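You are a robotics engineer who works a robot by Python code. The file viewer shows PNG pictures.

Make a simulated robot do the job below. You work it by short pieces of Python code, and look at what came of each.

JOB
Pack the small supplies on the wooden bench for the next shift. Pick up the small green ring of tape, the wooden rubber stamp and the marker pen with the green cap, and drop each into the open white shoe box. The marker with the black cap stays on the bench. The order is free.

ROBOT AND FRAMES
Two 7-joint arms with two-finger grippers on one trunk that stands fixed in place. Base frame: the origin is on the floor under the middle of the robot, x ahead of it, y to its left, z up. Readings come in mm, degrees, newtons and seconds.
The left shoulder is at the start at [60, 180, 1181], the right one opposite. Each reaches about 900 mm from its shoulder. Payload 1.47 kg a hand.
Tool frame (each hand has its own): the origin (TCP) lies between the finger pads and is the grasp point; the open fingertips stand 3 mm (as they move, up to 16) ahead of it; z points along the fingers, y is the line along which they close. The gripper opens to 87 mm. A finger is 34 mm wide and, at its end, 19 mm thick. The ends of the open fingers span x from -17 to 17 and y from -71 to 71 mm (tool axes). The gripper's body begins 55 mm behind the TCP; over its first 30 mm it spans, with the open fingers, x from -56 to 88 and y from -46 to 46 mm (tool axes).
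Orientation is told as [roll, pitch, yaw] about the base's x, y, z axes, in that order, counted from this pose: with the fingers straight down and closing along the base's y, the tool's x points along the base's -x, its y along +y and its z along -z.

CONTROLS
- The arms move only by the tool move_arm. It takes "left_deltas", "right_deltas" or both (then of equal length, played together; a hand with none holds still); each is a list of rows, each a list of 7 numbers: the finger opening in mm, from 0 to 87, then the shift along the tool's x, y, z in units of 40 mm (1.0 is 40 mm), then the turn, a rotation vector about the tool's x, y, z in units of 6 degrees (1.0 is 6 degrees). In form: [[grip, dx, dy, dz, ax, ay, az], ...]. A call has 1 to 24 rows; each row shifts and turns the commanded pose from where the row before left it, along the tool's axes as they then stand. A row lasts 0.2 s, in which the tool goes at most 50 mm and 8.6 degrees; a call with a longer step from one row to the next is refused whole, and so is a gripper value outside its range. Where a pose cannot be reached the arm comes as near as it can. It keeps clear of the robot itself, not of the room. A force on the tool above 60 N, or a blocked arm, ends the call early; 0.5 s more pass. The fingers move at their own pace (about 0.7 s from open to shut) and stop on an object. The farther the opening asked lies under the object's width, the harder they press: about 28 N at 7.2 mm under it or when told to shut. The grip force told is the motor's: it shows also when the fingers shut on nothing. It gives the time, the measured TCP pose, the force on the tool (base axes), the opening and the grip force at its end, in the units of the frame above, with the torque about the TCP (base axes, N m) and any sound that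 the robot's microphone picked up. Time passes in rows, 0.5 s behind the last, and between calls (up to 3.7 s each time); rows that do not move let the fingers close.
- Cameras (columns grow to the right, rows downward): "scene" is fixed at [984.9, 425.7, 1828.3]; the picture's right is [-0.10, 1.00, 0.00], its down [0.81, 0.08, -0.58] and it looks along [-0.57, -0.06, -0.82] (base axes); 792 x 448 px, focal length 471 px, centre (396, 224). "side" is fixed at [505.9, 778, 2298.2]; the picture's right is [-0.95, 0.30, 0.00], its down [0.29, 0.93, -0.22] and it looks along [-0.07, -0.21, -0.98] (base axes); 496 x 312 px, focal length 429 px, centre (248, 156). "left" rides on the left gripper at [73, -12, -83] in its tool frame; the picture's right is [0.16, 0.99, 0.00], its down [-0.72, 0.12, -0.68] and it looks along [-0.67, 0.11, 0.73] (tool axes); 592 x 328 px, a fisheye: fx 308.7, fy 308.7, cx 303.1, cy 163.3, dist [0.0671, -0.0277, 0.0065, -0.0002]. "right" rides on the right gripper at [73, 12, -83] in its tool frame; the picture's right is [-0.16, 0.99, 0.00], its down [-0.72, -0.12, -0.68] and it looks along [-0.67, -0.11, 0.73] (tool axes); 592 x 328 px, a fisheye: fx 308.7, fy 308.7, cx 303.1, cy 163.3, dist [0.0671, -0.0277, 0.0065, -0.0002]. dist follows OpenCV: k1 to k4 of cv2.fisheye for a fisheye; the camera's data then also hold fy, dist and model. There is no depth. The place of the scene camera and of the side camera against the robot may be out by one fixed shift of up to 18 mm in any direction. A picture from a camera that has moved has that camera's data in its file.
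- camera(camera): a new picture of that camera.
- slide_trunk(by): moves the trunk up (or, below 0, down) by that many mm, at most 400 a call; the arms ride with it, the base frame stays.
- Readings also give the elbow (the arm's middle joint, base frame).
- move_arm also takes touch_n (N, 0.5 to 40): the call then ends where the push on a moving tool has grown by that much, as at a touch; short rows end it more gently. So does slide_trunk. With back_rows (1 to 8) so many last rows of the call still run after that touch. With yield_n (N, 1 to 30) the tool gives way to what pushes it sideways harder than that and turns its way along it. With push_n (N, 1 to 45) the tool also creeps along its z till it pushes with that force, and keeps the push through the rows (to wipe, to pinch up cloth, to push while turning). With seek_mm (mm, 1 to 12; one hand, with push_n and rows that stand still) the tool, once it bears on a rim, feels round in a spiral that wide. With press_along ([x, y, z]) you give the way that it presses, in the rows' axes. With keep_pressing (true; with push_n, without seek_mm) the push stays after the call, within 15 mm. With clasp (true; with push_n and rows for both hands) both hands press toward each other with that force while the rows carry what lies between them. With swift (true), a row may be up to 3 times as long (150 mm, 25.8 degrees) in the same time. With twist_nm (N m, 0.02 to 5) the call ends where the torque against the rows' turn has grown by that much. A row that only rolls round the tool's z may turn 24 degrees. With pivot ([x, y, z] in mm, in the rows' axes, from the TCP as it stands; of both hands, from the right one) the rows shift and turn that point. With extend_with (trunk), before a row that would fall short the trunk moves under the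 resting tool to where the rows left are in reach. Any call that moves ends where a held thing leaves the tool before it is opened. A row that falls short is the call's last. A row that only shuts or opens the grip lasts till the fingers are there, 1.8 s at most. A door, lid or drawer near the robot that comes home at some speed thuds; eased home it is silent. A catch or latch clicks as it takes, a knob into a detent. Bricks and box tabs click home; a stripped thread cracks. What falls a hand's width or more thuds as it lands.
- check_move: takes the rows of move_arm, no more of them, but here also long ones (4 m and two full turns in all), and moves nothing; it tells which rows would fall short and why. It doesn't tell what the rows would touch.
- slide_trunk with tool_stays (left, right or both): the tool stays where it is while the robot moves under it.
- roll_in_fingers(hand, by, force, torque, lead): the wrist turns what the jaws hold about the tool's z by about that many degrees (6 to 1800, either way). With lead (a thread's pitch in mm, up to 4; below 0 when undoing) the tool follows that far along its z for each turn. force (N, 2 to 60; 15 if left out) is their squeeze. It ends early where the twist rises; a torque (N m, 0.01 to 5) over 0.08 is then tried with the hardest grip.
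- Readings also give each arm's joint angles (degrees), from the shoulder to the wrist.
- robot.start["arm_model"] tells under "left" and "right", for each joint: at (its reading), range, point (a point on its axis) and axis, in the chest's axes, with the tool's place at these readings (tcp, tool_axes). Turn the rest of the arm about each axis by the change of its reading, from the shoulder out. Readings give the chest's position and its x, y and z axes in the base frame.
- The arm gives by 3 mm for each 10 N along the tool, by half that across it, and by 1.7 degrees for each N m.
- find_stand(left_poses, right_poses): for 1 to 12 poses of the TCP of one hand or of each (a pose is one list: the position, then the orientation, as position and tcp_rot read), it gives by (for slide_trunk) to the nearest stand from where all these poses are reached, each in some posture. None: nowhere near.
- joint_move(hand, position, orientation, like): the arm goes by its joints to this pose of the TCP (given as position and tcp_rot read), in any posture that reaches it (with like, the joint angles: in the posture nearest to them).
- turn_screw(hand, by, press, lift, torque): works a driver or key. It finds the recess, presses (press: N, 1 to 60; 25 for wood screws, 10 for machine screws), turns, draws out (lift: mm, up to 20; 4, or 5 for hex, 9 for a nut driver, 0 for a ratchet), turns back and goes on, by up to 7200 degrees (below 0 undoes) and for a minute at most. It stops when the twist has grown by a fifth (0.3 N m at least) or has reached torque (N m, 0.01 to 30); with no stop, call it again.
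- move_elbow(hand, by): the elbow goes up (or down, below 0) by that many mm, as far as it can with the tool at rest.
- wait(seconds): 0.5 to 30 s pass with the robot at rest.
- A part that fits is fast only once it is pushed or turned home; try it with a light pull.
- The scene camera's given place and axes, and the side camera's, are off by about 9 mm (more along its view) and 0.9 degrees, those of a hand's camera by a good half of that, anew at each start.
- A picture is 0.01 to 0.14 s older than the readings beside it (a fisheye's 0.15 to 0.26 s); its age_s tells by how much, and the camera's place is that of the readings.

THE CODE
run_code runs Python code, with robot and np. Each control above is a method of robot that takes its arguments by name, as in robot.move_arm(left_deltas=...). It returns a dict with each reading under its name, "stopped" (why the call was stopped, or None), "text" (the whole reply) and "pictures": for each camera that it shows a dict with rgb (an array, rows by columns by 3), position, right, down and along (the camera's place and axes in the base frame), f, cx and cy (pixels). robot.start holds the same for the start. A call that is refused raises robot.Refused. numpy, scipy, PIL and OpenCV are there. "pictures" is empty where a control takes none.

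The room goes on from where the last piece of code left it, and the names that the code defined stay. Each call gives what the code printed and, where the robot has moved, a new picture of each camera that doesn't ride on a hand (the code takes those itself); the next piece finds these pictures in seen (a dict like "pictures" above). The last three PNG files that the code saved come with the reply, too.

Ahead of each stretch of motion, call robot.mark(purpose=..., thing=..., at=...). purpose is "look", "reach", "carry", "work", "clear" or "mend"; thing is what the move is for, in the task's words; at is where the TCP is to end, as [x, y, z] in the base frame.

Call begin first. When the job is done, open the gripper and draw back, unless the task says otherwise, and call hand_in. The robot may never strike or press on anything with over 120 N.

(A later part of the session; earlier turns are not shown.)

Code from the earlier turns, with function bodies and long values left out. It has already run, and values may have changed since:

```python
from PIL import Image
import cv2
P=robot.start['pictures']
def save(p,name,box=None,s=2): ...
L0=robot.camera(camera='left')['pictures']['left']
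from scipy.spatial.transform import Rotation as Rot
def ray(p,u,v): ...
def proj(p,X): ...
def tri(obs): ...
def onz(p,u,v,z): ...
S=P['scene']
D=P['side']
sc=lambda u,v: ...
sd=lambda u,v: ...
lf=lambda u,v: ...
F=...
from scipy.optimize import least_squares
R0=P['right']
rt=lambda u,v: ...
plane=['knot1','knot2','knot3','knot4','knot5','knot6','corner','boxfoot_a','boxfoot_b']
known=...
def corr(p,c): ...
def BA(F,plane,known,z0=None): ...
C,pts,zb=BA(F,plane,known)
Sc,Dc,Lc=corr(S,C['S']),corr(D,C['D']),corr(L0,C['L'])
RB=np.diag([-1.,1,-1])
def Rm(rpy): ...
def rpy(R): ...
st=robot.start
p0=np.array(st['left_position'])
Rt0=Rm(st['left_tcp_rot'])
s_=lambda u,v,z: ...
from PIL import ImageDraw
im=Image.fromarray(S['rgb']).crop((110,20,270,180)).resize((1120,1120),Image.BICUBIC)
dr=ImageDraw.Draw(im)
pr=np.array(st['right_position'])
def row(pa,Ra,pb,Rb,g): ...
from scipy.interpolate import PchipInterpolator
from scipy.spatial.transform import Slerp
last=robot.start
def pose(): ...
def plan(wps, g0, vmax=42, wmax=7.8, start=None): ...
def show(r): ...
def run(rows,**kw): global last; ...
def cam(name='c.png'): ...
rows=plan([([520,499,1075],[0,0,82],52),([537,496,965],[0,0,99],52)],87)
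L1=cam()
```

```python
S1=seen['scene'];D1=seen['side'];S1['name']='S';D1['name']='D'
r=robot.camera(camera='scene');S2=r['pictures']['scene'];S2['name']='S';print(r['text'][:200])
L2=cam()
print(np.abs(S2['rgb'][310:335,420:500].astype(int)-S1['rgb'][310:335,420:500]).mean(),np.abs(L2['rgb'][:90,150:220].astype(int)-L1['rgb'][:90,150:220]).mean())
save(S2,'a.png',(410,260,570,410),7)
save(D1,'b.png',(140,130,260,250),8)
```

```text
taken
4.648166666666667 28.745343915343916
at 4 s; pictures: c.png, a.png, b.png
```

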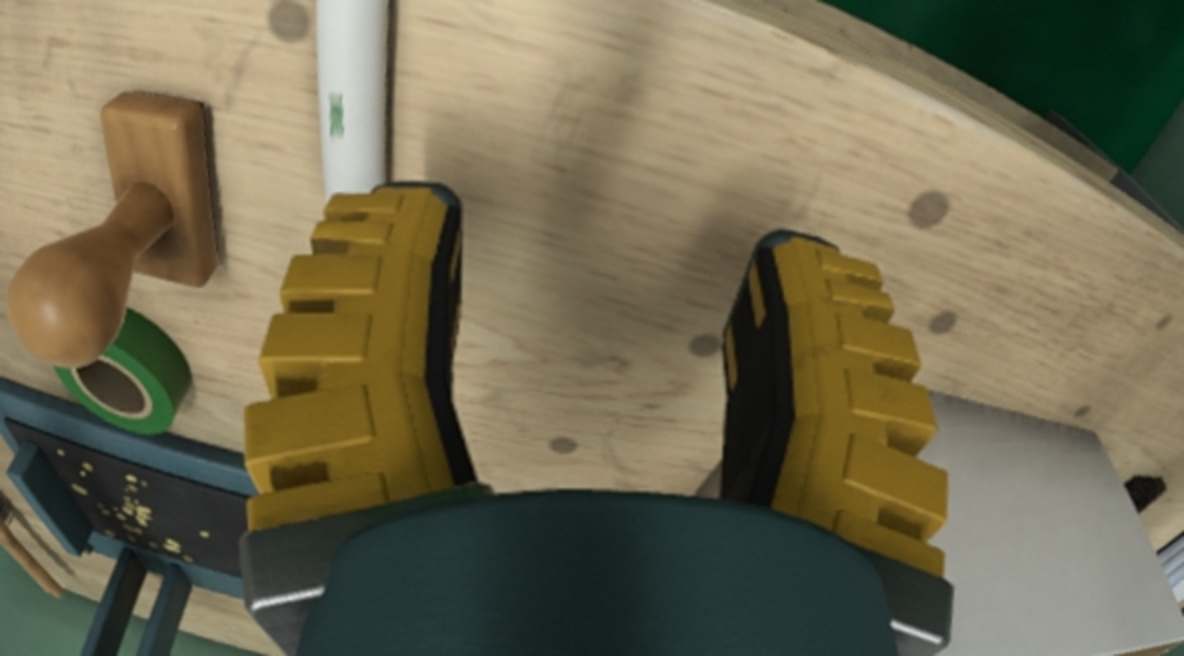

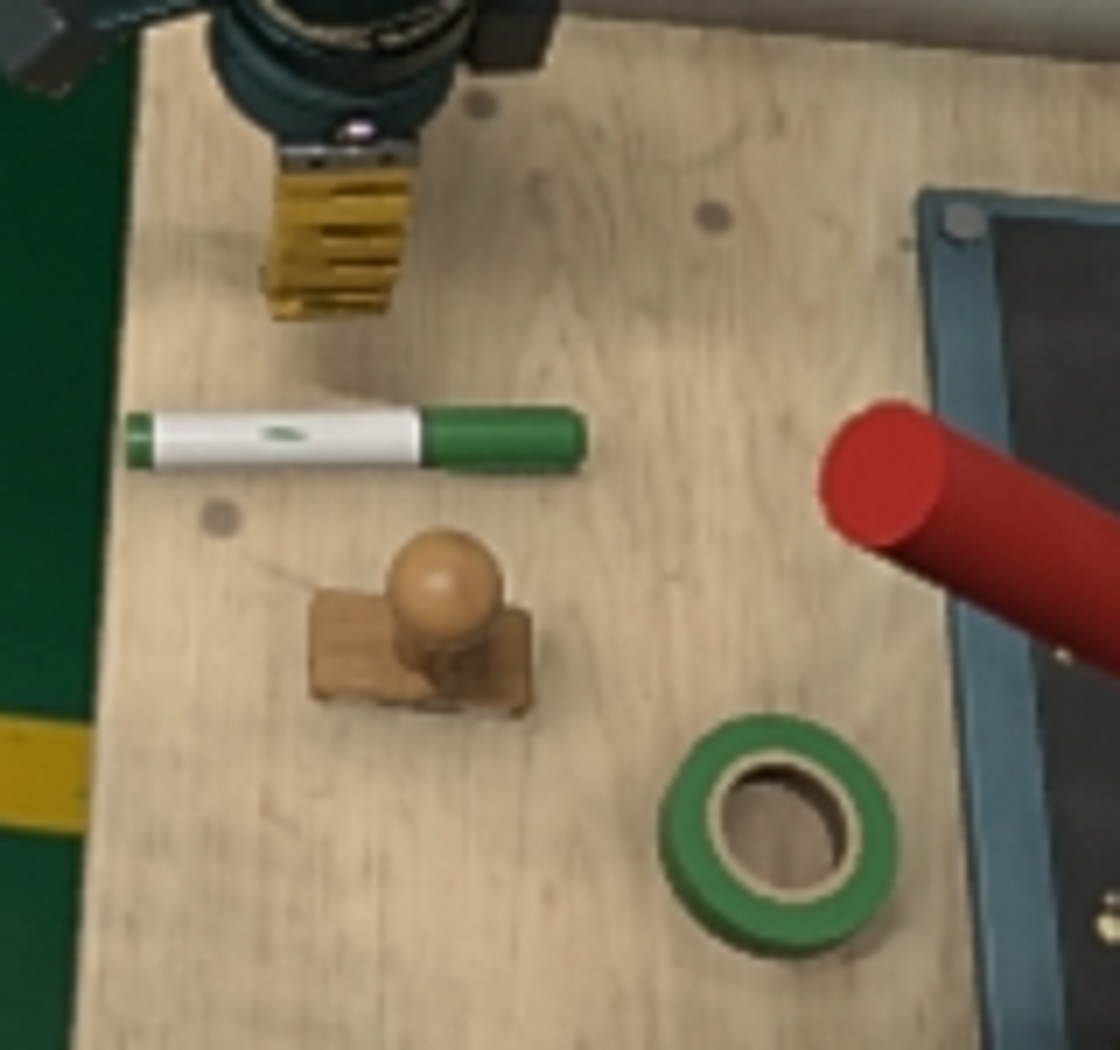

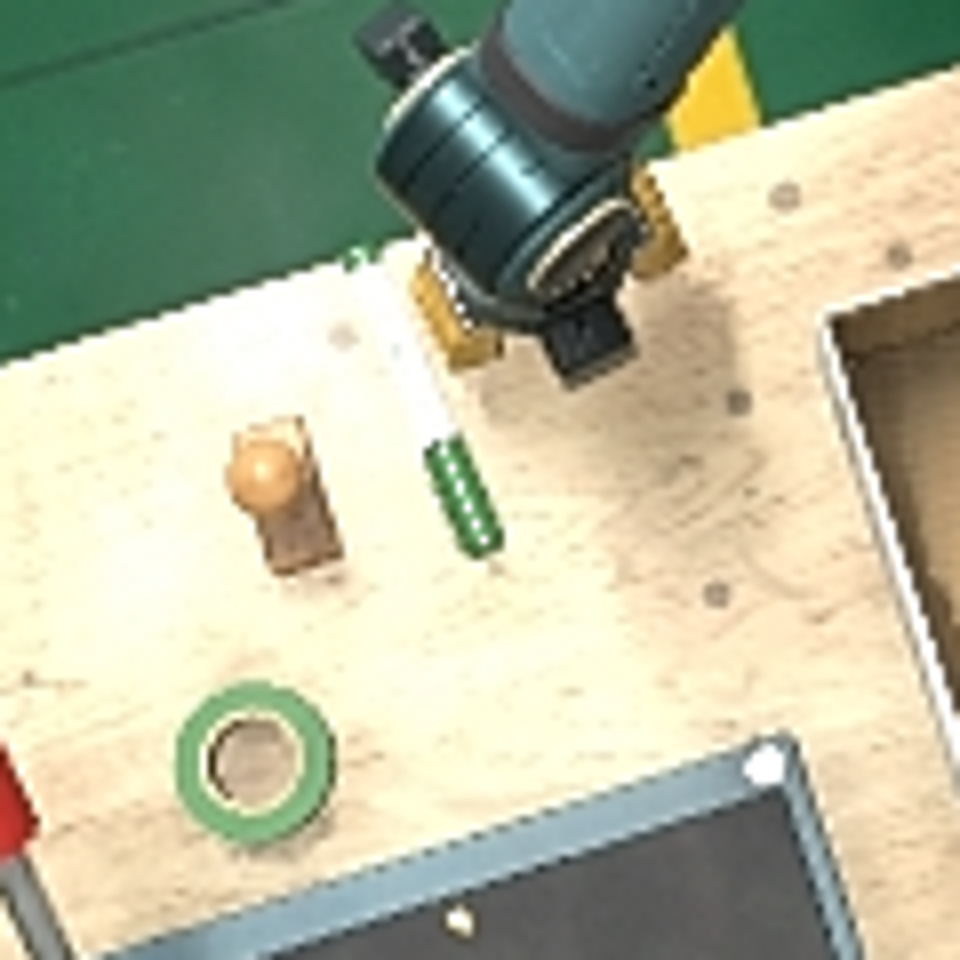

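```python
L3=cam()
print('diff',np.abs(L2['rgb'][:90,150:220].astype(int)-L3['rgb'][:90,150:220]).mean())
l2=lambda u,v:(L2,u/2-.5,v/2-.5)
s2=lambda u,v:(S2,410+u/7-.5,260+v/7-.5)
d1=lambda u,v:(D1,140+u/8-.5,130+v/8-.5)
for k,uv in {'knot1':(289,21),'knot2':(563,445),'knot3':(928,209),'knot4':(705,345),'knot5':(942,321),'knob':(66,309)}.items(): F[k].append(l2(*uv))
F['mk2_tail']=[s2(126,441),d1(352,252)]
F['mk2_cap']=[s2(585,438),d1(486,555)]
F['mk2_logo']=[s2(285,434),l2(336,116)]
C,pts,zb=BA(F,plane,known)
p1,R1=pose()
for uv in [(475,480),(452,380),(461,205),(430,182),(330,197),(772,505),(779,410),(757,250),(785,231),(878,265)]:
    o,d=ray(corr(L2,C['L']),uv[0]/2-.5,uv[1]/2-.5);o=R1.T@(o-p1);d=R1.T@d
    print(uv,(o+d*(17-o[0])/d[0]).round(1))
for uv in [(317,10),(389,10),(325,180),(386,180)]: print(onz(corr(L2,C['L']),uv[0]/2-.5,uv[1]/2-.5,zb+9.5).round(1))
```

```text
diff 5.542433862433862
cost 30.748423330606872 z 896.2818458377335 2.57406107465917 shift [  6.9  -0.3 -10.4]
S [-2.68 13.72  1.27 -0.69 -0.14 -0.31]
D [-6.31  6.06 19.72 -0.19  0.65  0.2 ]
L [ 0.86 -1.55 -4.15 -0.24 -0.16  0.05]
R [ 3.74  3.6   0.9  -0.38  0.56  0.27]
mk_tail [549.4 429.6 906.2] [1.  1.  2.7] [0.4, 0.1, 0.3, 0.2]
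mk_cap [528.4 563.7 904.4] [1. 1. 3.] [0.2, 0.3, 0.1]
knob [664.3 536.7 958.3] [1.1 1.  2.5] [0.2, 0.6, 0.3, 0.1]
tape [704.9 634.8 913.1] [1.3 1.2 3.1] [0.3, 0.5, 0.2]
knot1 [626.8 479.5 896.3] [0.9 0.9 2.6] [0.2, 0.1, 0.3, 0.2, 0.0]
knot2 [513.  626.7 896.3] [0.9 0.9 2.6] [0.2, 0.0, 0.3, 0.1]
knot3 [437.2 478.9 896.3] [0.9 0.9 2.6] [0.2, 0.2, 0.3, 0.0]
knot4 [481.  554.5 896.3] [0.8 0.8 2.6] [0.0, 0.1, 0.2, 0.1]
knot5 [400.9 516.6 896.3] [1.  1.  2.6] [0.3, 0.3, 0.1]
bolt1 [515.4 698.2 913.7] [1.2 1.1 3.1] [0.3, 0.5, 0.2]
bolt2 [513.8 873.  908.8] [1.5 1.5 3.4] [0.1, 0.2, 0.1]
bolt3 [814.9 699.6 911.5] [1.6 1.6 3.2] [0.1, 0.6, 0.3]
box_a [ 442.8  552.5 1010.5] [0.9 0.7 2.7] [0.4, 0.4, 0.1]
box_b [ 444.3  807.8 1010.4] [1.3 1.4 3.1] [0.4, 0.9, 0.8]
box_c [ 255.5  809.4 1008.1] [2.3 1.8 4.3] [0.1, 0.2]
box_d [ 256.6  551.9 1009.4] [2.2 1.4 4. ] [0.0, 0.0]
lever_top [ 749.3  577.2 1253.5] [2.  1.8 3.4] [0.1, 0.3]
lever_low [ 750.2  667.9 1185.1] [1.9 1.8 3.5] [0.3, 0.8]
corner [997.9 449.4 896.3] [2.5 2.2 2.6] [0.4, 0.4]
knot6 [784.3 575.2 896.3] [1.4 1.4 2.6] [0.3, 0.2, 0.4, 0.1]
mk_logo [543.7 475.2 910.6] [1.1 1.  2.9] [0.4, 0.3]
bk_cap [943.4 532.7 904.9] [2.6 2.  3.4] [0.7, 0.6, 0.7]
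bk_tail [918.  666.1 906.3] [2.4 1.9 3.4] [0.2, 0.3, 0.3]
boxfoot_a [444.2 550.9 896.3] [1.6 1.4 2.6] [0.0]
boxfoot_b [442.2 812.7 896.3] [1.8 1.7 2.6] [0.0]
mk2_tail [612.3 450.3 911.5] [1.6 1.3 4.4] [0.1, 0.1]
mk2_cap [595.7 584.4 907.2] [1.6 1.2 4.3] [0.1, 0.2]
mk2_logo [606.  495.6 912.1] [1.  1.1 2.8] [0.4, 0.1]
(475, 480) [ 17.  -17.3 -46.1]
(452, 380) [ 17.  -22.4 -31.4]
(461, 205) [ 17.  -28.4   9.6]
(430, 182) [ 17.  -35.7  16.4]
(330, 197) [ 17.  -52.7   8.1]
(772, 505) [ 17.   18.4 -46.5]
(779, 410) [ 17.   22.3 -31. ]
(757, 250) [17.  26.3  7.4]
(785, 231) [17.  33.9 15.6]
(878, 265) [17.  52.7  8.9]
[615.6 471.8 905.8]
[597.8 468.3 905.8]
[610.1 519.3 905.8]
[592.7 514.8 905.8]
at 4 s; pictures: c.png
```

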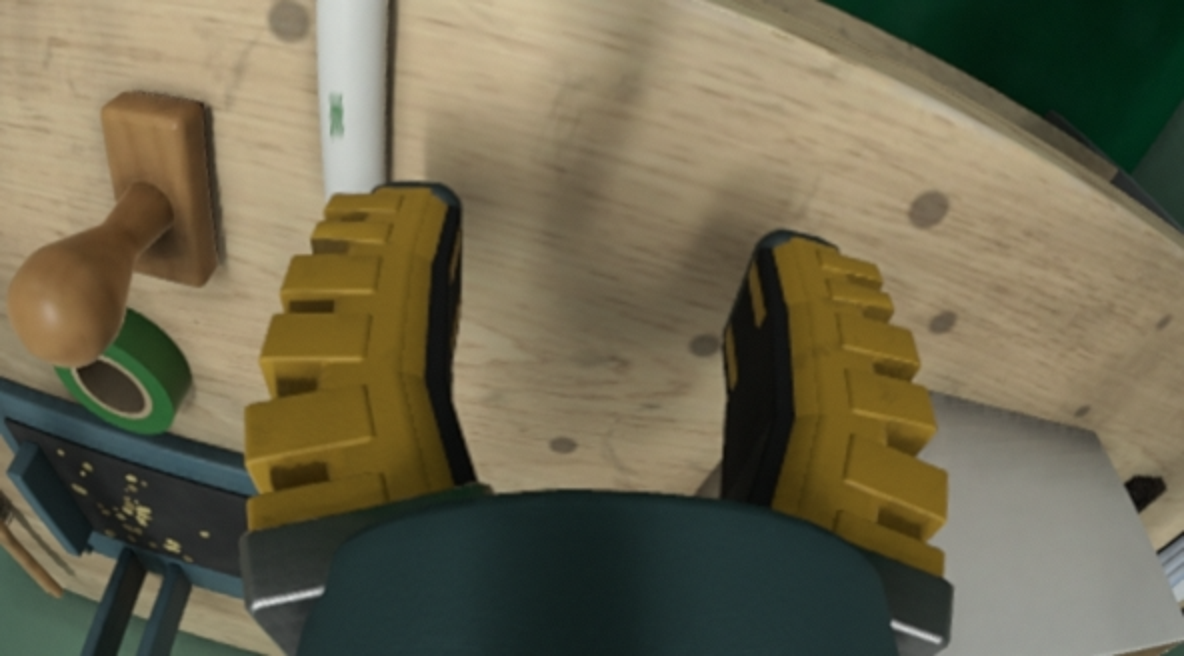

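```python
def lean(yaw,tilt,az):
    a=np.radians(az)
    return rpy(Rot.from_rotvec(np.radians(tilt)*np.array([np.sin(a),-np.cos(a),0])).as_matrix()@Rm([0,0,yaw]))
oS=lean(90,15,30);zS=Rm(oS)[:,2];gS=np.array([664.3,536.7,958.]);print(oS,zS)
rows=plan([([585,509,1014],lean(95,7,30),56),(gS-55*zS,oS,56)],53)
print(len(rows),robot.check_move(left_deltas=rows+[[56,0,0,55/40,0,0,0]])['text'])
robot.mark(purpose='reach',thing='wooden rubber stamp',at=gS.tolist())
run(rows)
L4=cam()
print(proj(corr(L4,C['L']),pts['knob'])*2+1)
```

```text
[-13.06431343  -7.43547223  90.85257374] [ 0.22414387  0.12940952 -0.96592583]
6 every row is in reach
{'stopped': None, 'time': 5.8, 'left_position': [651.7, 529.5, 1011.2], 'left_tcp_rot': [-12.7, -7.5, 90.8], 'left_contact_force': [-0.4, -0.1, 0.2], 'left_finger_gap': 57.8, 'left_grip_force': 3.9, 'left_joint angles': [23.5, 49.2, -10.1, 62.2, -13.5, 45.0, 66.7], 'left_elbow': [330.7, 372.4, 1333.9], 'chest position': [29.0, 0.4, 1181.4]}
   left joints allow a turn about the tool's z of: [260.0, -130.0]
[602.3551058  179.63178266]
at 6 s; pictures: scene, side, c.png
```

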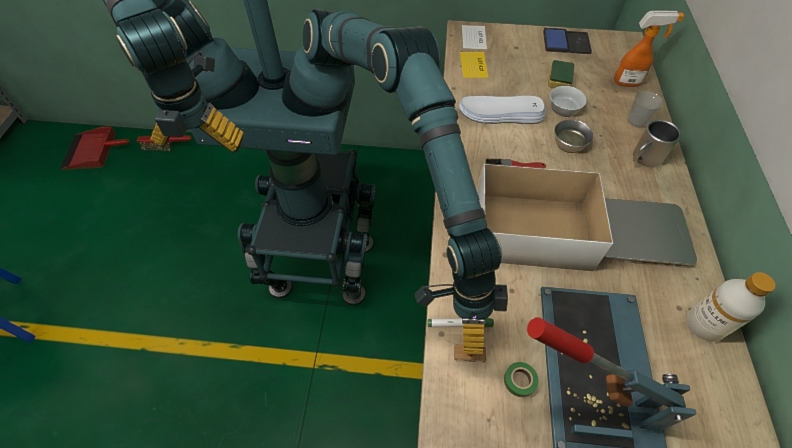

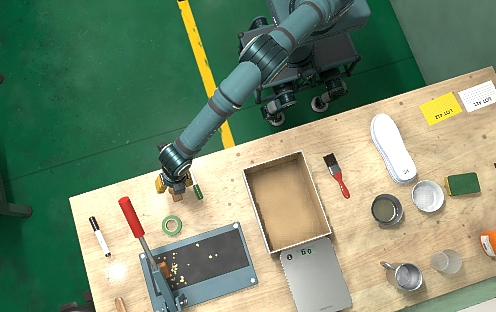

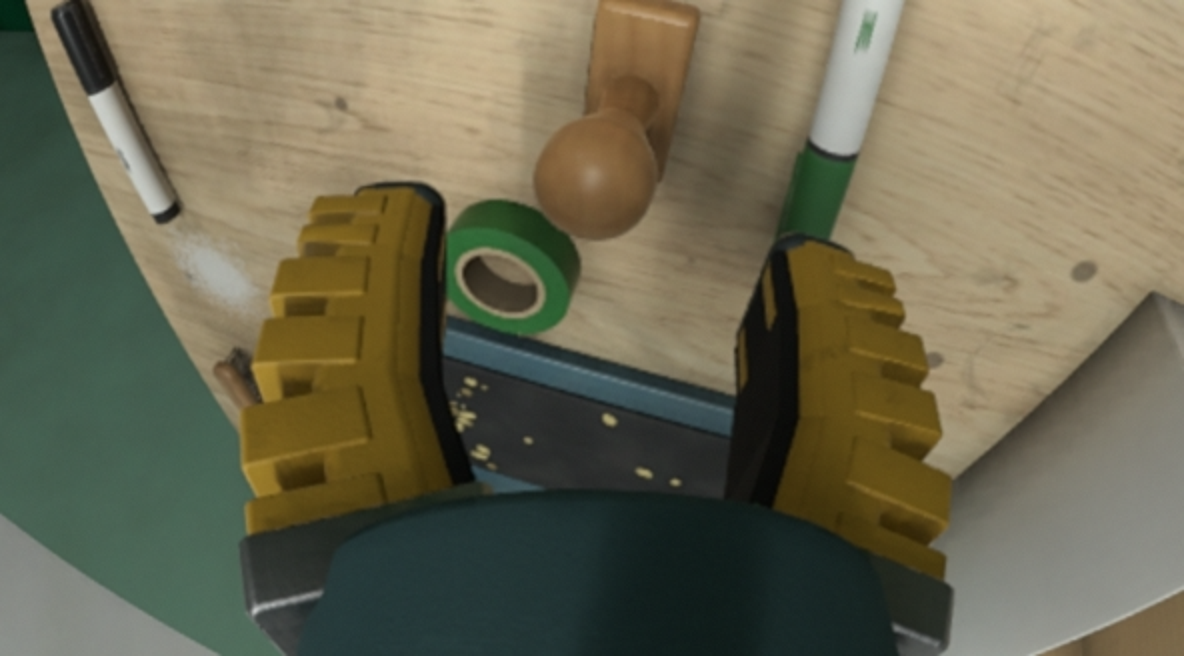

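```python
l4=lambda u,v:(L4,u/2-.5,v/2-.5)
for k,uv in {'knot6':(341,104),'knot4':(1084,271),'knot2':(935,360),'knob':(595,175),'mk2_logo':(866,32),'bk_tail':(168,216),'tape':(500,280)}.items(): F[k].append(l4(*uv))
C,pts,zb=BA(F,plane,known)
gS=pts['knob']+2*zS
rows=plan([(gS,oS,56)],56,vmax=30)+[[22,0,0,0,0,0,0]]
run(rows)
L5=cam()
```

```text
cost 44.121103216974234 z 898.1790281435839 1.9922110717540131 shift [10.1 -0.4 -9.4]
S [-4.04 17.04 -1.67 -0.45 -0.08 -0.26]
D [-9.04  7.07 14.53 -0.12  0.76  0.28]
L [ 1.29 -0.83 -6.07 -0.33 -0.26  0.11]
R [ 3.58  3.82 -0.44 -0.4   0.48  0.4 ]
mk_tail [549.6 429.  907.9] [0.9 0.9 2.3] [0.4, 0.2, 0.3, 0.2]
mk_cap [528.8 563.4 905.9] [0.9 0.9 2.6] [0.3, 0.4, 0.2]
knob [665.7 536.4 959.3] [0.9 0.9 2. ] [0.3, 0.7, 0.4, 1.4, 1.3]
tape [706.8 634.1 915.3] [0.9 1.1 2.1] [0.7, 0.4, 0.7, 0.4]
knot1 [626.9 478.9 898.1] [0.7 0.7 2. ] [0.5, 0.2, 0.2, 0.2, 0.1]
knot2 [512.9 626.2 898.3] [0.6 0.7 2. ] [0.3, 0.2, 0.2, 0.6, 1.0]
knot3 [437.1 478.5 898.2] [0.8 0.7 2. ] [0.2, 0.2, 0.3, 0.1]
knot4 [481.2 554.4 898.2] [0.7 0.6 2. ] [0.1, 0.1, 0.3, 0.3, 0.5]
knot5 [400.8 516.3 898.2] [0.9 0.7 2. ] [0.3, 0.2, 0.1]
bolt1 [516.  698.1 915.3] [0.9 1.  2.6] [0.2, 0.5, 0.2]
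bolt2 [514.7 873.1 910.4] [1.  1.4 2.8] [0.1, 0.2, 0.1]
bolt3 [816.1 698.8 913.3] [1.3 1.3 2.7] [0.1, 0.5, 0.3]
box_a [ 443.   552.4 1011.8] [0.7 0.7 2.3] [0.4, 0.4, 0.1]
box_b [ 445.   808.2 1011.7] [0.9 1.3 2.5] [0.4, 0.8, 0.8]
box_c [ 255.8  810.1 1010.3] [2.2 1.7 3.8] [0.1, 0.1]
box_d [ 256.5  552.1 1011.6] [2.2 1.2 3.6] [0.0, 0.0]
lever_top [ 751.3  576.7 1254.4] [1.8 1.6 3.2] [0.1, 0.2]
lever_low [ 752.   667.5 1185.9] [1.6 1.7 3.2] [0.3, 0.8]
corner [999.  448.1 898.2] [2.3 1.7 2. ] [0.5, 0.4]
knot6 [785.2 574.5 898.2] [1.1 0.8 2. ] [0.3, 0.2, 0.4, 0.2, 0.0]
mk_logo [544.  474.8 912.1] [1.  0.9 2.5] [0.3, 0.3]
bk_cap [944.5 531.6 906.5] [2.4 1.5 2.8] [0.7, 0.7, 0.6]
bk_tail [919.7 665.3 906.9] [1.8 1.5 2.2] [0.2, 0.4, 0.5, 0.2]
boxfoot_a [444.4 550.7 898.2] [1.6 1.3 2. ] [0.0]
boxfoot_b [442.8 812.8 898.2] [1.7 1.6 2. ] [0.0]
mk2_tail [612.8 449.7 913.3] [1.5 1.1 4.1] [0.0, 0.1]
mk2_cap [596.3 584.  908.9] [1.5 1.1 4. ] [0.1, 0.2]
mk2_logo [606.  495.2 913.9] [0.8 0.7 2.3] [0.3, 0.6, 0.6]
{'stopped': None, 'time': 7.7, 'left_position': [667.1, 535.6, 956.1], 'left_tcp_rot': [-13.2, -7.4, 90.9], 'left_contact_force': [0.1, -0.2, -0.1], 'left_finger_gap': 24.6, 'left_grip_force': 7.2, 'left_joint angles': [25.6, 57.0, -9.7, 55.4, -12.5, 43.1, 65.8], 'left_elbow': [349.6, 374.9, 1287.4], 'chest position': [29.1, 0.3, 1181.3]}
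   left joints allow a turn about the tool's z of: [260.0, -130.0]
at 8 s; pictures: scene, side, c.png
```

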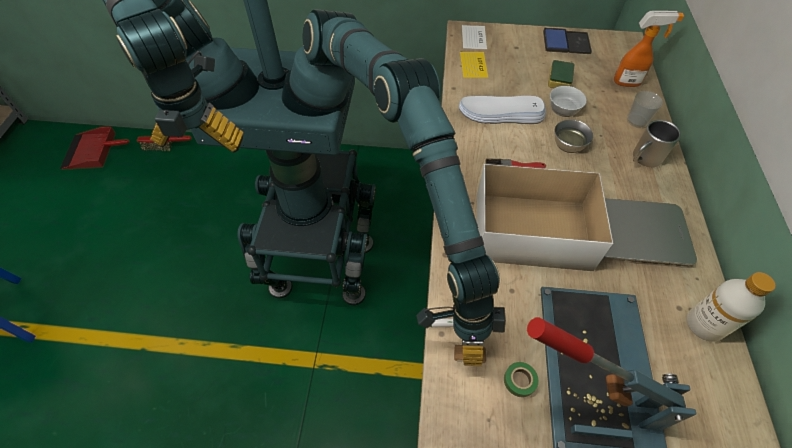

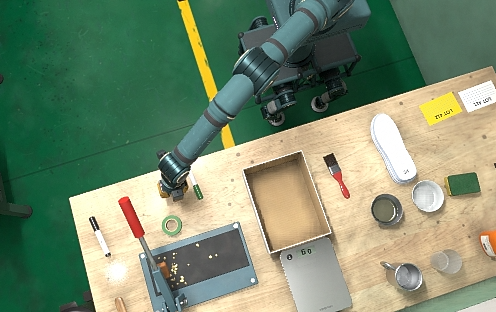

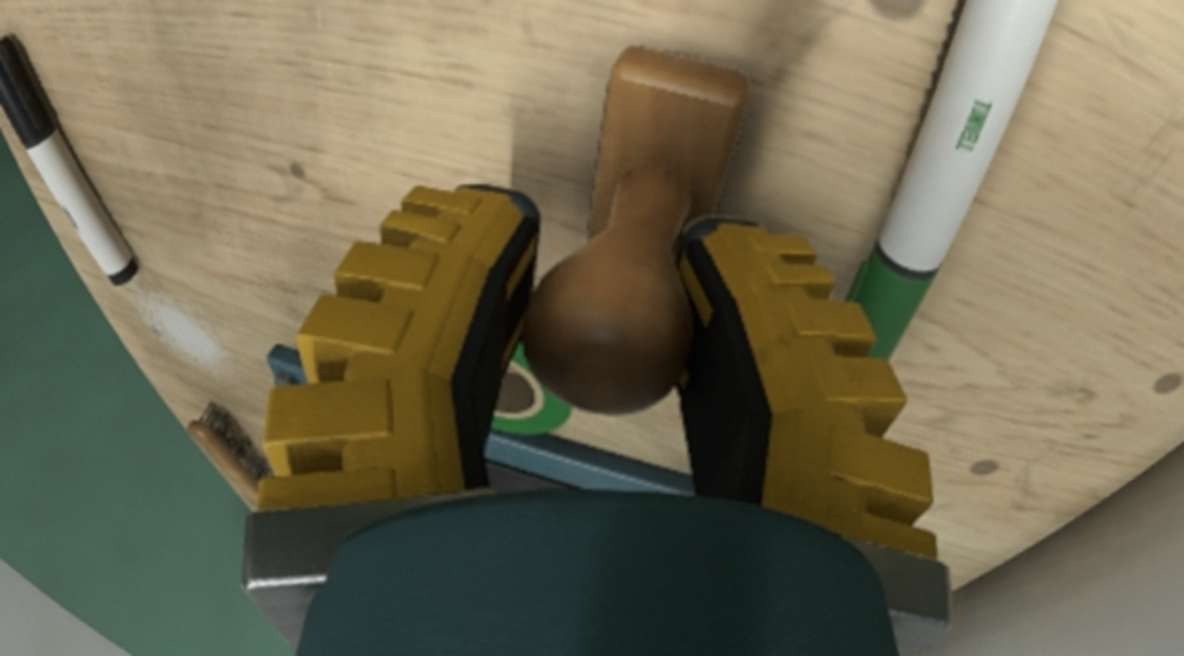

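```python
r=run([[16,0,0,0,0,0,0]])
assert r['left_grip_force']>12 and r['left_finger_gap']>18
dS=[362,612,963]
rows=plan([([655,538,1030],oS,16),([560,565,1108],oS,16),([420,604,1112],oS,16),([365,612,1065],oS,16),(dS,oS,16)],16)
ck=robot.check_move(left_deltas=rows)['text'];print(len(rows),ck);assert 'every row' in ck
robot.mark(purpose='carry',thing='wooden rubber stamp',at=dS)
run(rows)
L6=cam()
```

```text
{'stopped': None, 'time': 8.7, 'left_position': [667.1, 535.5, 955.9], 'left_tcp_rot': [-13.2, -7.4, 90.9], 'left_contact_force': [-0.9, -1.0, -0.1], 'left_finger_gap': 26.6, 'left_grip_force': 26.0, 'left_joint angles': [25.6, 57.1, -9.7, 55.3, -12.5, 43.1, 65.8], 'left_elbow': [349.6, 374.9, 1287.4], 'chest position': [29.0, 0.2, 1181.3]}
   left joints allow a turn about the tool's z of: [260.0, -130.0]
15 every row is in reach
{'stopped': None, 'time': 12.2, 'left_position': [361.1, 612.4, 962.0], 'left_tcp_rot': [-13.2, -7.4, 90.9], 'left_contact_force': [0.4, 0.9, -1.2], 'left_finger_gap': 25.9, 'left_grip_force': 24.8, 'left_joint angles': [51.1, 27.0, -7.4, 105.5, -0.1, 17.5, 30.9], 'left_elbow': [179.9, 433.9, 1417.1], 'chest position': [29.0, 0.3, 1181.4]}
   left joints allow a turn about the tool's z of: [260.0, -200.0]
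at 12 s; pictures: scene, side, c.png
```

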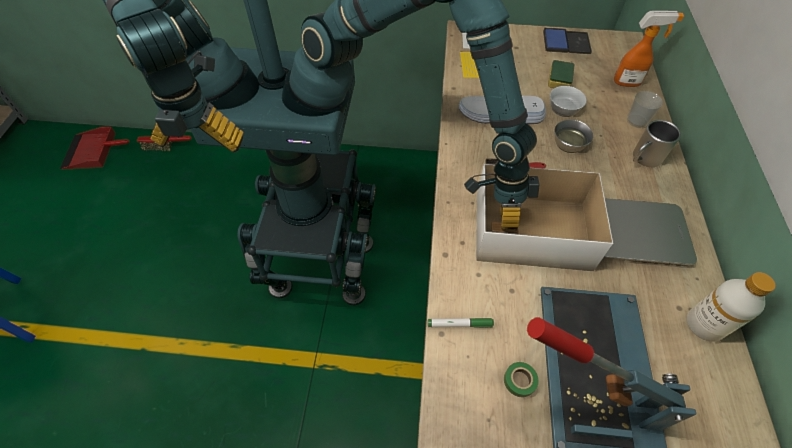

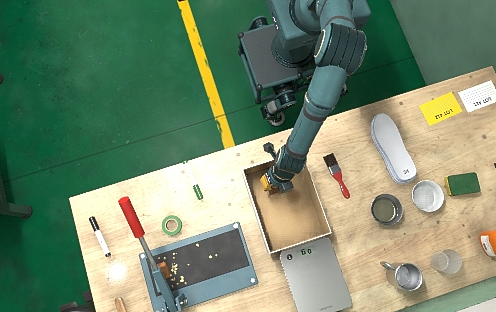

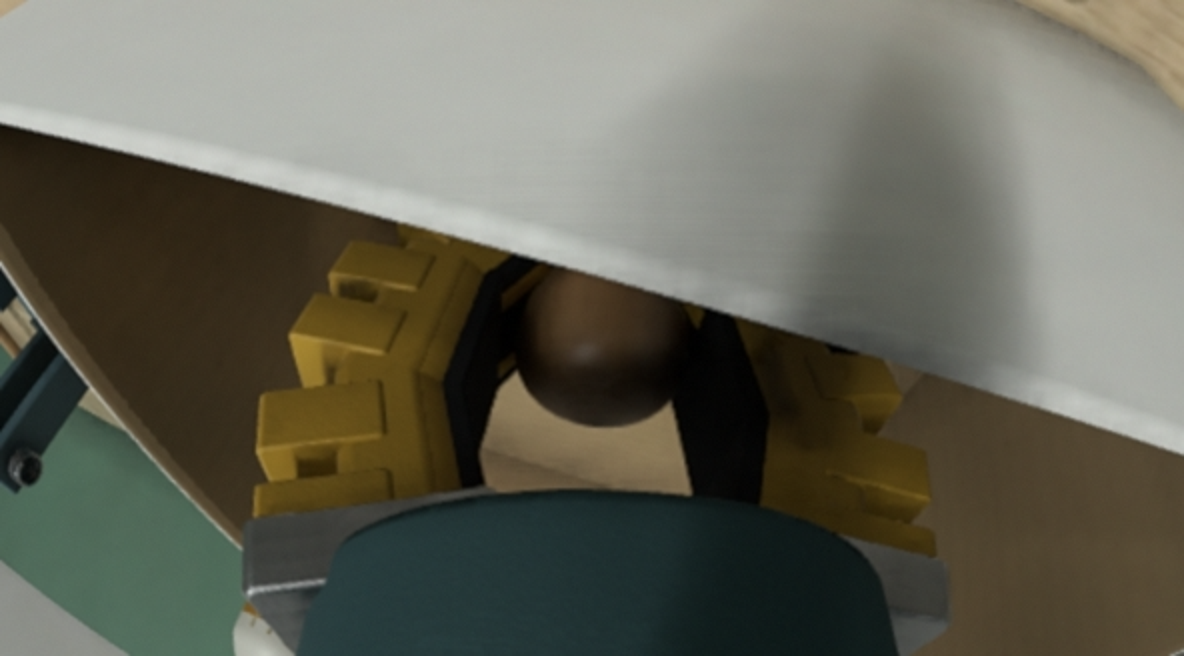

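```python
oM=[0,0,97]
robot.mark(purpose='clear',thing='wooden rubber stamp',at=[352,607,1050])
run([[50,0,0,0,0,0,0]]+plan([([352,607,1050],oS,50)],50))
robot.mark(purpose='reach',thing='marker pen with the green cap',at=[602,518,917])
rows=plan([([430,578,1068],lean(92,11,30),50),([565,528,1050],lean(96,3,30),48),([602,518,958],oM,48)],50)
run(rows)
L7=cam()
```

```text
{'stopped': None, 'time': 14.3, 'left_position': [353.2, 607.9, 1051.0], 'left_tcp_rot': [-13.2, -7.5, 90.9], 'left_contact_force': [-0.2, 0.6, -0.5], 'left_finger_gap': 51.2, 'left_grip_force': 4.6, 'left_joint angles': [46.6, 16.0, -10.3, 106.9, -2.2, 27.2, 33.5], 'left_elbow': [148.1, 394.3, 1466.1], 'chest position': [29.0, 0.2, 1181.4]}
   left joints allow a turn about the tool's z of: [250.0, -190.0]
{'stopped': None, 'time': 16.8, 'left_position': [601.3, 517.4, 958.7], 'left_tcp_rot': [0.2, -0.3, 97.1], 'left_contact_force': [-0.2, 0.1, 0.1], 'left_finger_gap': 49.7, 'left_grip_force': 3.6, 'left_joint angles': [25.0, 53.1, -12.3, 62.0, -9.2, 55.3, 70.2], 'left_elbow': [338.8, 375.2, 1309.4], 'chest position': [28.9, 0.1, 1181.4]}
   left joints allow a turn about the tool's z of: [260.0, -130.0]
at 17 s; pictures: scene, side, c.png
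```

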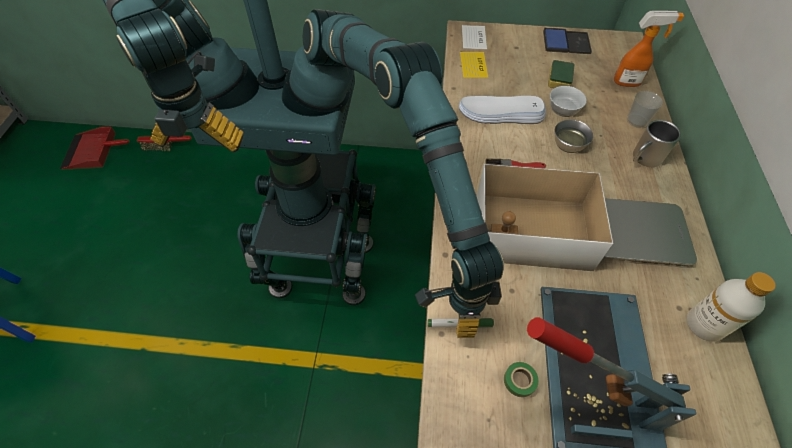

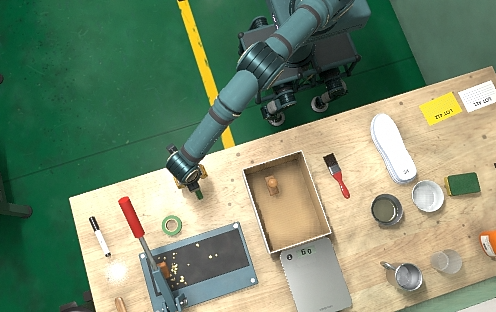

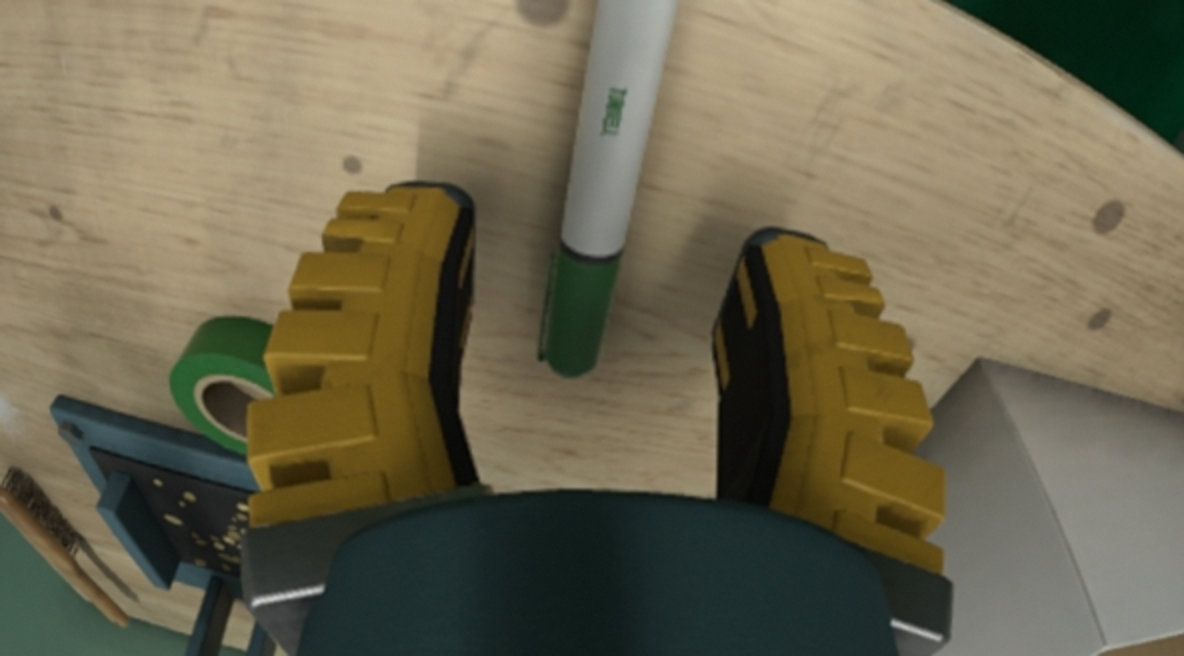

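```python
L7=cam()
l7=lambda u,v:(L7,u/2-.5,v/2-.5)
l5=lambda u,v:(L5,u/2-.5,v/2-.5)
def blob(p,u,v,r=7):
    g=cv2.GaussianBlur(p['rgb'].astype(float).mean(2),(0,0),.8)
    for _ in range(3):
        a,b=int(round(u)),int(round(v));w=g[b-r:b+r+1,a-r:a+r+1];t=(np.percentile(w,80)+w.min())/2
        m=np.clip(t-w,0,None)>0;yy,xx=np.nonzero(m);u,v=a-r+xx.mean(),b-r+yy.mean()
    return (p,u,v)
for k,uv in {'knot6':(55,213),'knot3':(1108,217),'knot5':(1099,319)}.items():
    o=blob(*l7(*uv),r=6 if k=='knot6' else 11);print(k,o[1]*2+1,o[2]*2+1);F[k].append(o)
for k,uv in {'knot6':(296,171),'knot4':(1168,383),'knot2':(984,467),'mk2_logo':(974,126)}.items(): F[k].append(l5(*uv))
C,pts,zb=BA(F,plane,known)
for uv in [(597,10),(675,10),(563,240),(625,245)]: print(onz(corr(L7,C['L']),uv[0]/2-.5,uv[1]/2-.5,zb+9.5).round(1))
```

```text
knot6 55.529411764705884 213.7058823529412
knot3 1108.5080213903743 217.3422459893048
knot5 1099.942528735632 319.55172413793105
cost 65.24676455177043 z 895.2795190961143 1.7940280233897052 shift [11.3 -0.4 -7.5]
S [-4.46 17.27 -4.36 -0.49 -0.08 -0.2 ]
D [-10.02   7.03  10.48  -0.15   0.81   0.3 ]
L [ 0.98 -2.93 -5.24 -0.4  -0.2   0.13]
R [ 2.44  3.24 -0.33 -0.44  0.39  0.36]
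mk_tail [550.  428.9 905. ] [0.8 0.9 2.1] [0.3, 0.2, 0.2, 0.1]
mk_cap [529.1 563.7 903. ] [0.9 0.8 2.4] [0.3, 0.3, 0.2]
knob [666.6 536.3 956.8] [0.8 0.8 1.8] [0.2, 0.6, 0.6, 1.2, 1.2]
tape [707.8 634.8 912.4] [0.8 1.  1.9] [0.6, 0.4, 0.7, 0.4]
knot1 [627.7 478.6 895.2] [0.6 0.7 1.8] [0.5, 0.2, 0.3, 0.3, 0.2]
knot2 [513.2 627.2 895.4] [0.6 0.6 1.8] [0.4, 0.2, 0.2, 0.2, 1.7, 0.7]
knot3 [436.8 478.7 895.2] [0.7 0.6 1.8] [0.3, 0.2, 0.3, 1.0, 1.1]
knot4 [481.  554.5 895.3] [0.6 0.6 1.8] [0.2, 0.2, 0.3, 0.2, 0.4, 0.2]
knot5 [400.  516.9 895.2] [0.9 0.6 1.8] [0.5, 0.3, 0.7, 0.9]
bolt1 [516.3 699.  912.2] [0.9 0.9 2.5] [0.2, 0.5, 0.1]
bolt2 [515.1 875.  907. ] [1.  1.3 2.7] [0.2, 0.2, 0.2]
bolt3 [817.8 699.8 910.1] [1.2 1.2 2.5] [0.1, 0.5, 0.4]
box_a [ 442.8  552.6 1009.3] [0.7 0.7 2.2] [0.3, 0.4, 0.1]
box_b [ 445.   809.8 1008.7] [0.9 1.3 2.4] [0.5, 0.8, 1.1]
box_c [ 254.9  811.9 1007.5] [2.2 1.6 3.8] [0.1, 0.2]
box_d [ 255.5  552.6 1009.1] [2.2 1.2 3.6] [0.0, 0.0]
lever_top [ 752.7  576.9 1253.9] [1.8 1.6 3.2] [0.1, 0.2]
lever_low [ 753.5  668.2 1184.9] [1.6 1.6 3.2] [0.3, 0.8]
corner [1001.3  448.   895.3] [2.2 1.6 1.8] [0.4, 0.3]
knot6 [787.3 574.6 895.3] [0.9 0.7 1.8] [0.5, 0.2, 0.6, 0.3, 0.9, 0.5, 2.7]
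mk_logo [544.2 474.8 909.2] [0.9 0.9 2.4] [0.4, 0.3]
bk_cap [946.7 531.8 903.5] [2.3 1.5 2.7] [0.7, 0.7, 0.7]
bk_tail [921.8 666.2 903.9] [1.7 1.4 2. ] [0.2, 0.4, 0.4, 0.2]
boxfoot_a [444.4 551.  895.3] [1.5 1.3 1.8] [0.0]
boxfoot_b [443.1 814.3 895.3] [1.7 1.5 1.8] [0.0]
mk2_tail [613.4 449.4 910.4] [1.5 1.1 4.1] [0.1, 0.1]
mk2_cap [596.9 584.4 905.8] [1.4 1.1 3.9] [0.1, 0.2]
mk2_logo [606.6 494.9 910.8] [0.6 0.7 1.9] [0.4, 0.4, 1.2, 0.5]
[616.8 476.  904.8]
[600.6 471.1 904.8]
[609.2 538.2 904.8]
[592.5 535.2 904.8]
at 17 s; pictures: c.png
```

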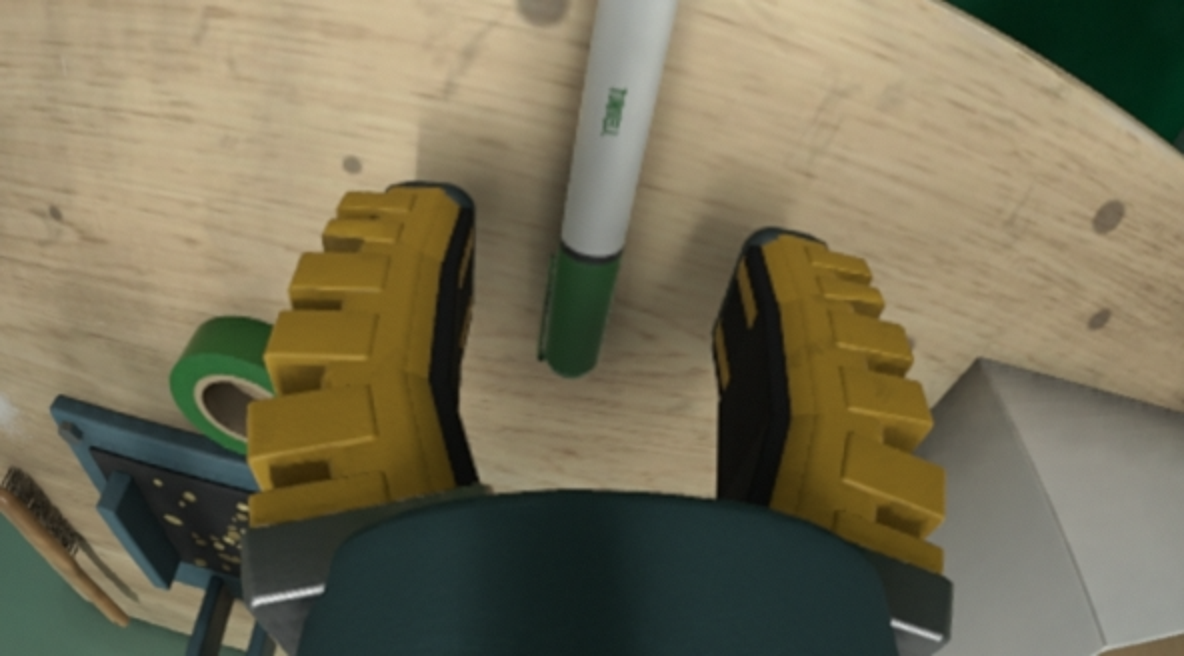

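```python
gM=[603.3,516,912]
robot.mark(purpose='reach',thing='marker pen with the green cap',at=gM)
r=run(plan([(gM,oM,40)],48,vmax=30),touch_n=4)
if not r['stopped']:
    run([[5,0,0,0,0,0,0]])
L8=cam()
```

```text
{'stopped': "stopped in row 4 (left hand): the force on the tool changed by as much as was asked; the commanded pose now lies on the row's line, as far along as the tool got", 'time': 19.4, 'left_position': [603.6, 515.1, 914.9], 'left_tcp_rot': [0.0, 0.2, 96.5], 'left_contact_force': [0.6, -0.5, 1.1], 'left_finger_gap': 41.2, 'left_grip_force': 4.4, 'left_joint angles': [26.3, 57.5, -12.0, 60.2, -8.5, 52.6, 69.3], 'left_elbow': [347.2, 380.2, 1284.4], 'chest position': [28.8, 0.1, 1181.4]}
   left joints allow a turn about the tool's z of: [260.0, -130.0]
   stopped in row 4 (left hand): the force on the tool changed by as much as was asked; the commanded pose now lies on the row's line, as far along as the tool got
at 19 s; pictures: scene, side, c.png
```

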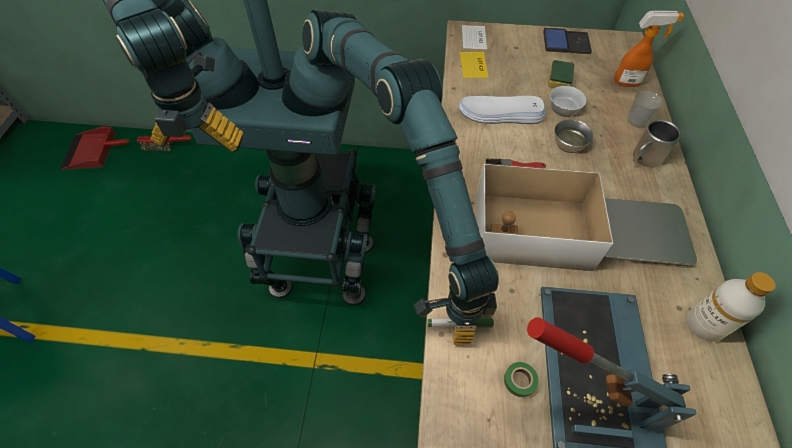

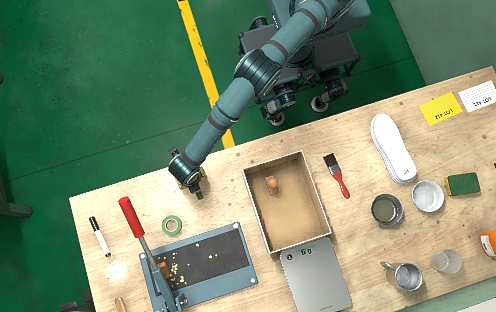

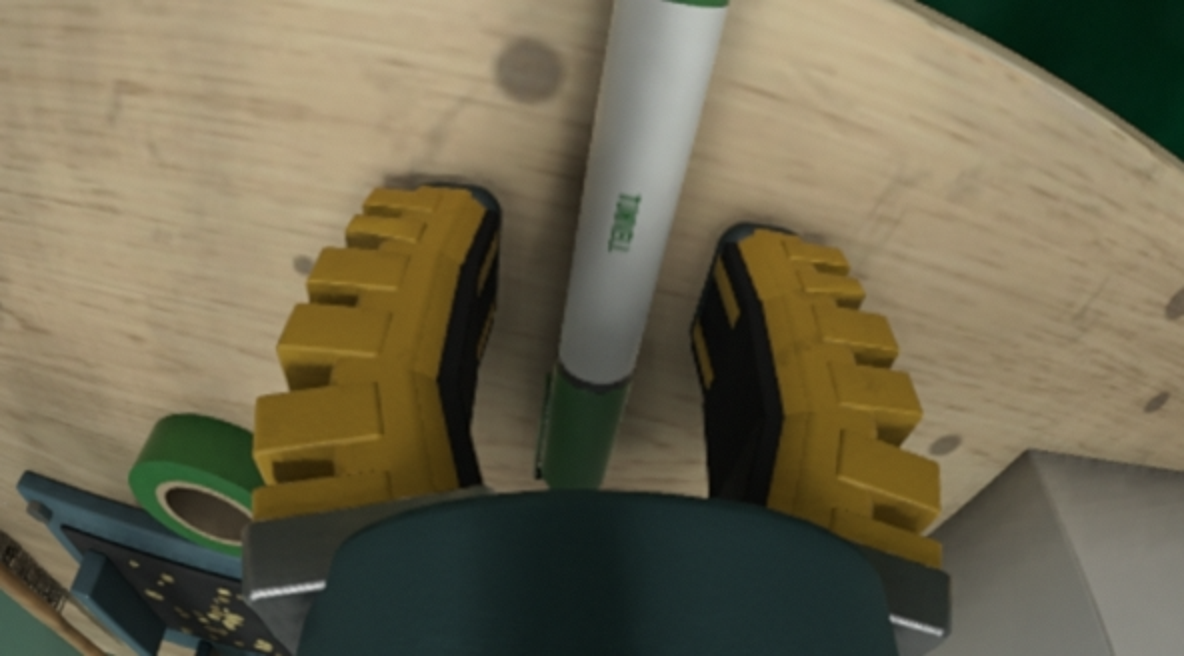

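```python
run([[0,0,0,-0.6/40,0,0,0],[0,0,0,0,0,0,0],[0,0,0,0,0,0,0]])
L9=cam()
```

```text
{'stopped': None, 'time': 20.4, 'left_position': [601.9, 514.7, 919.6], 'left_tcp_rot': [-0.1, 0.2, 96.5], 'left_contact_force': [0.8, -0.3, 3.8], 'left_finger_gap': 5.4, 'left_grip_force': 29.8, 'left_joint angles': [26.2, 57.1, -12.0, 60.7, -8.5, 52.4, 69.3], 'left_elbow': [346.9, 381.9, 1285.9], 'chest position': [28.9, -0.0, 1181.4]}
   left joints allow a turn about the tool's z of: [260.0, -130.0]
at 20 s; pictures: scene, side, c.png
```

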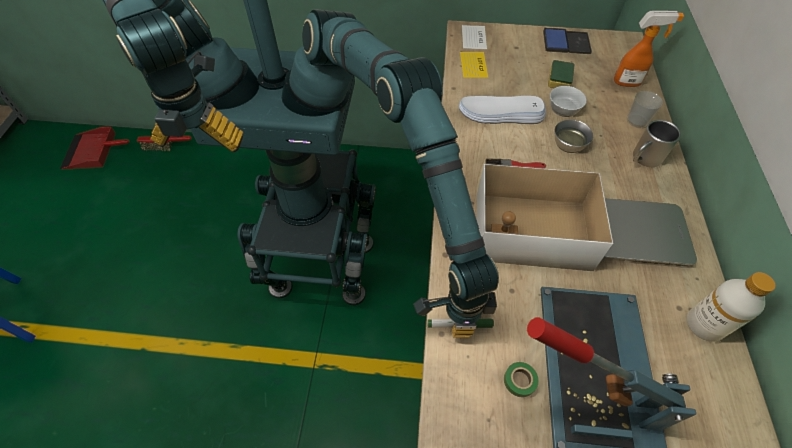

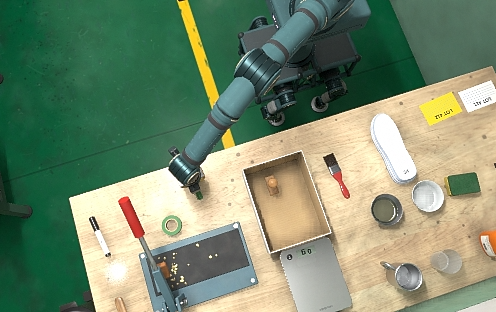

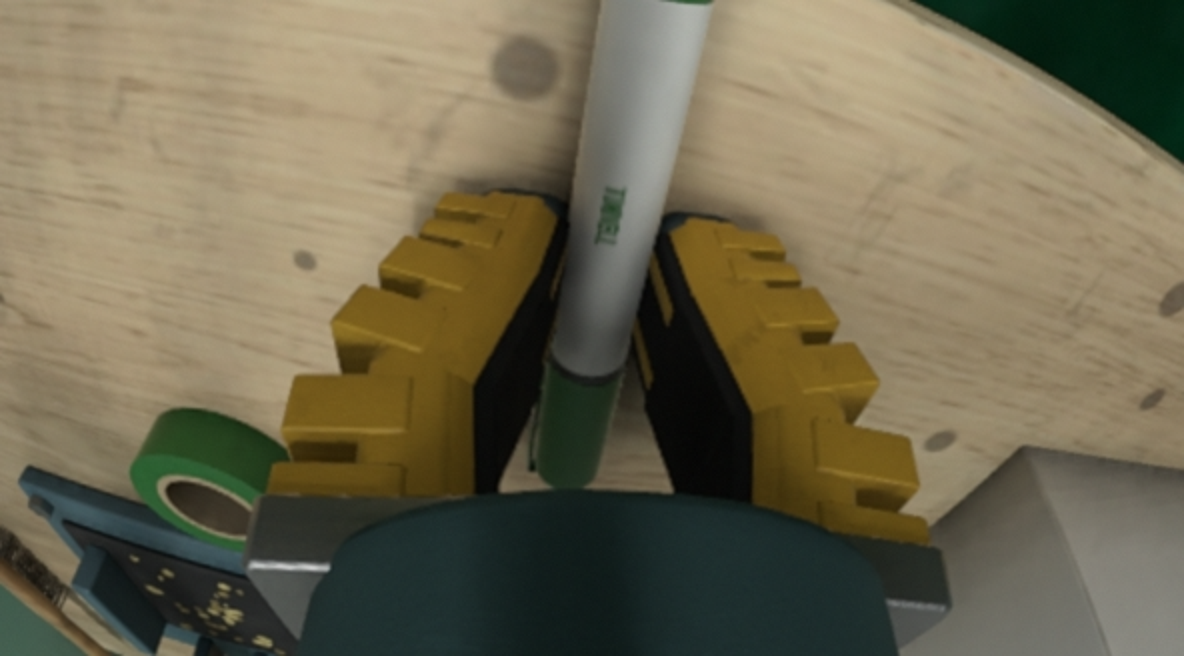

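```python
r=robot.camera(camera='left');L9=r['pictures']['left'];L9['name']='L';save(L9,'c.png');print(r.keys(),L9['position'],L8['position'])
save(seen['scene'],'a.png',(410,260,570,410),6)
```

```text
dict_keys(['stopped', 'text', 'taken', 'pictures']) [ 622.8  444.4 1002.6] [ 622.9  445.3 1000.3]
at 20 s; pictures: c.png, a.png
```

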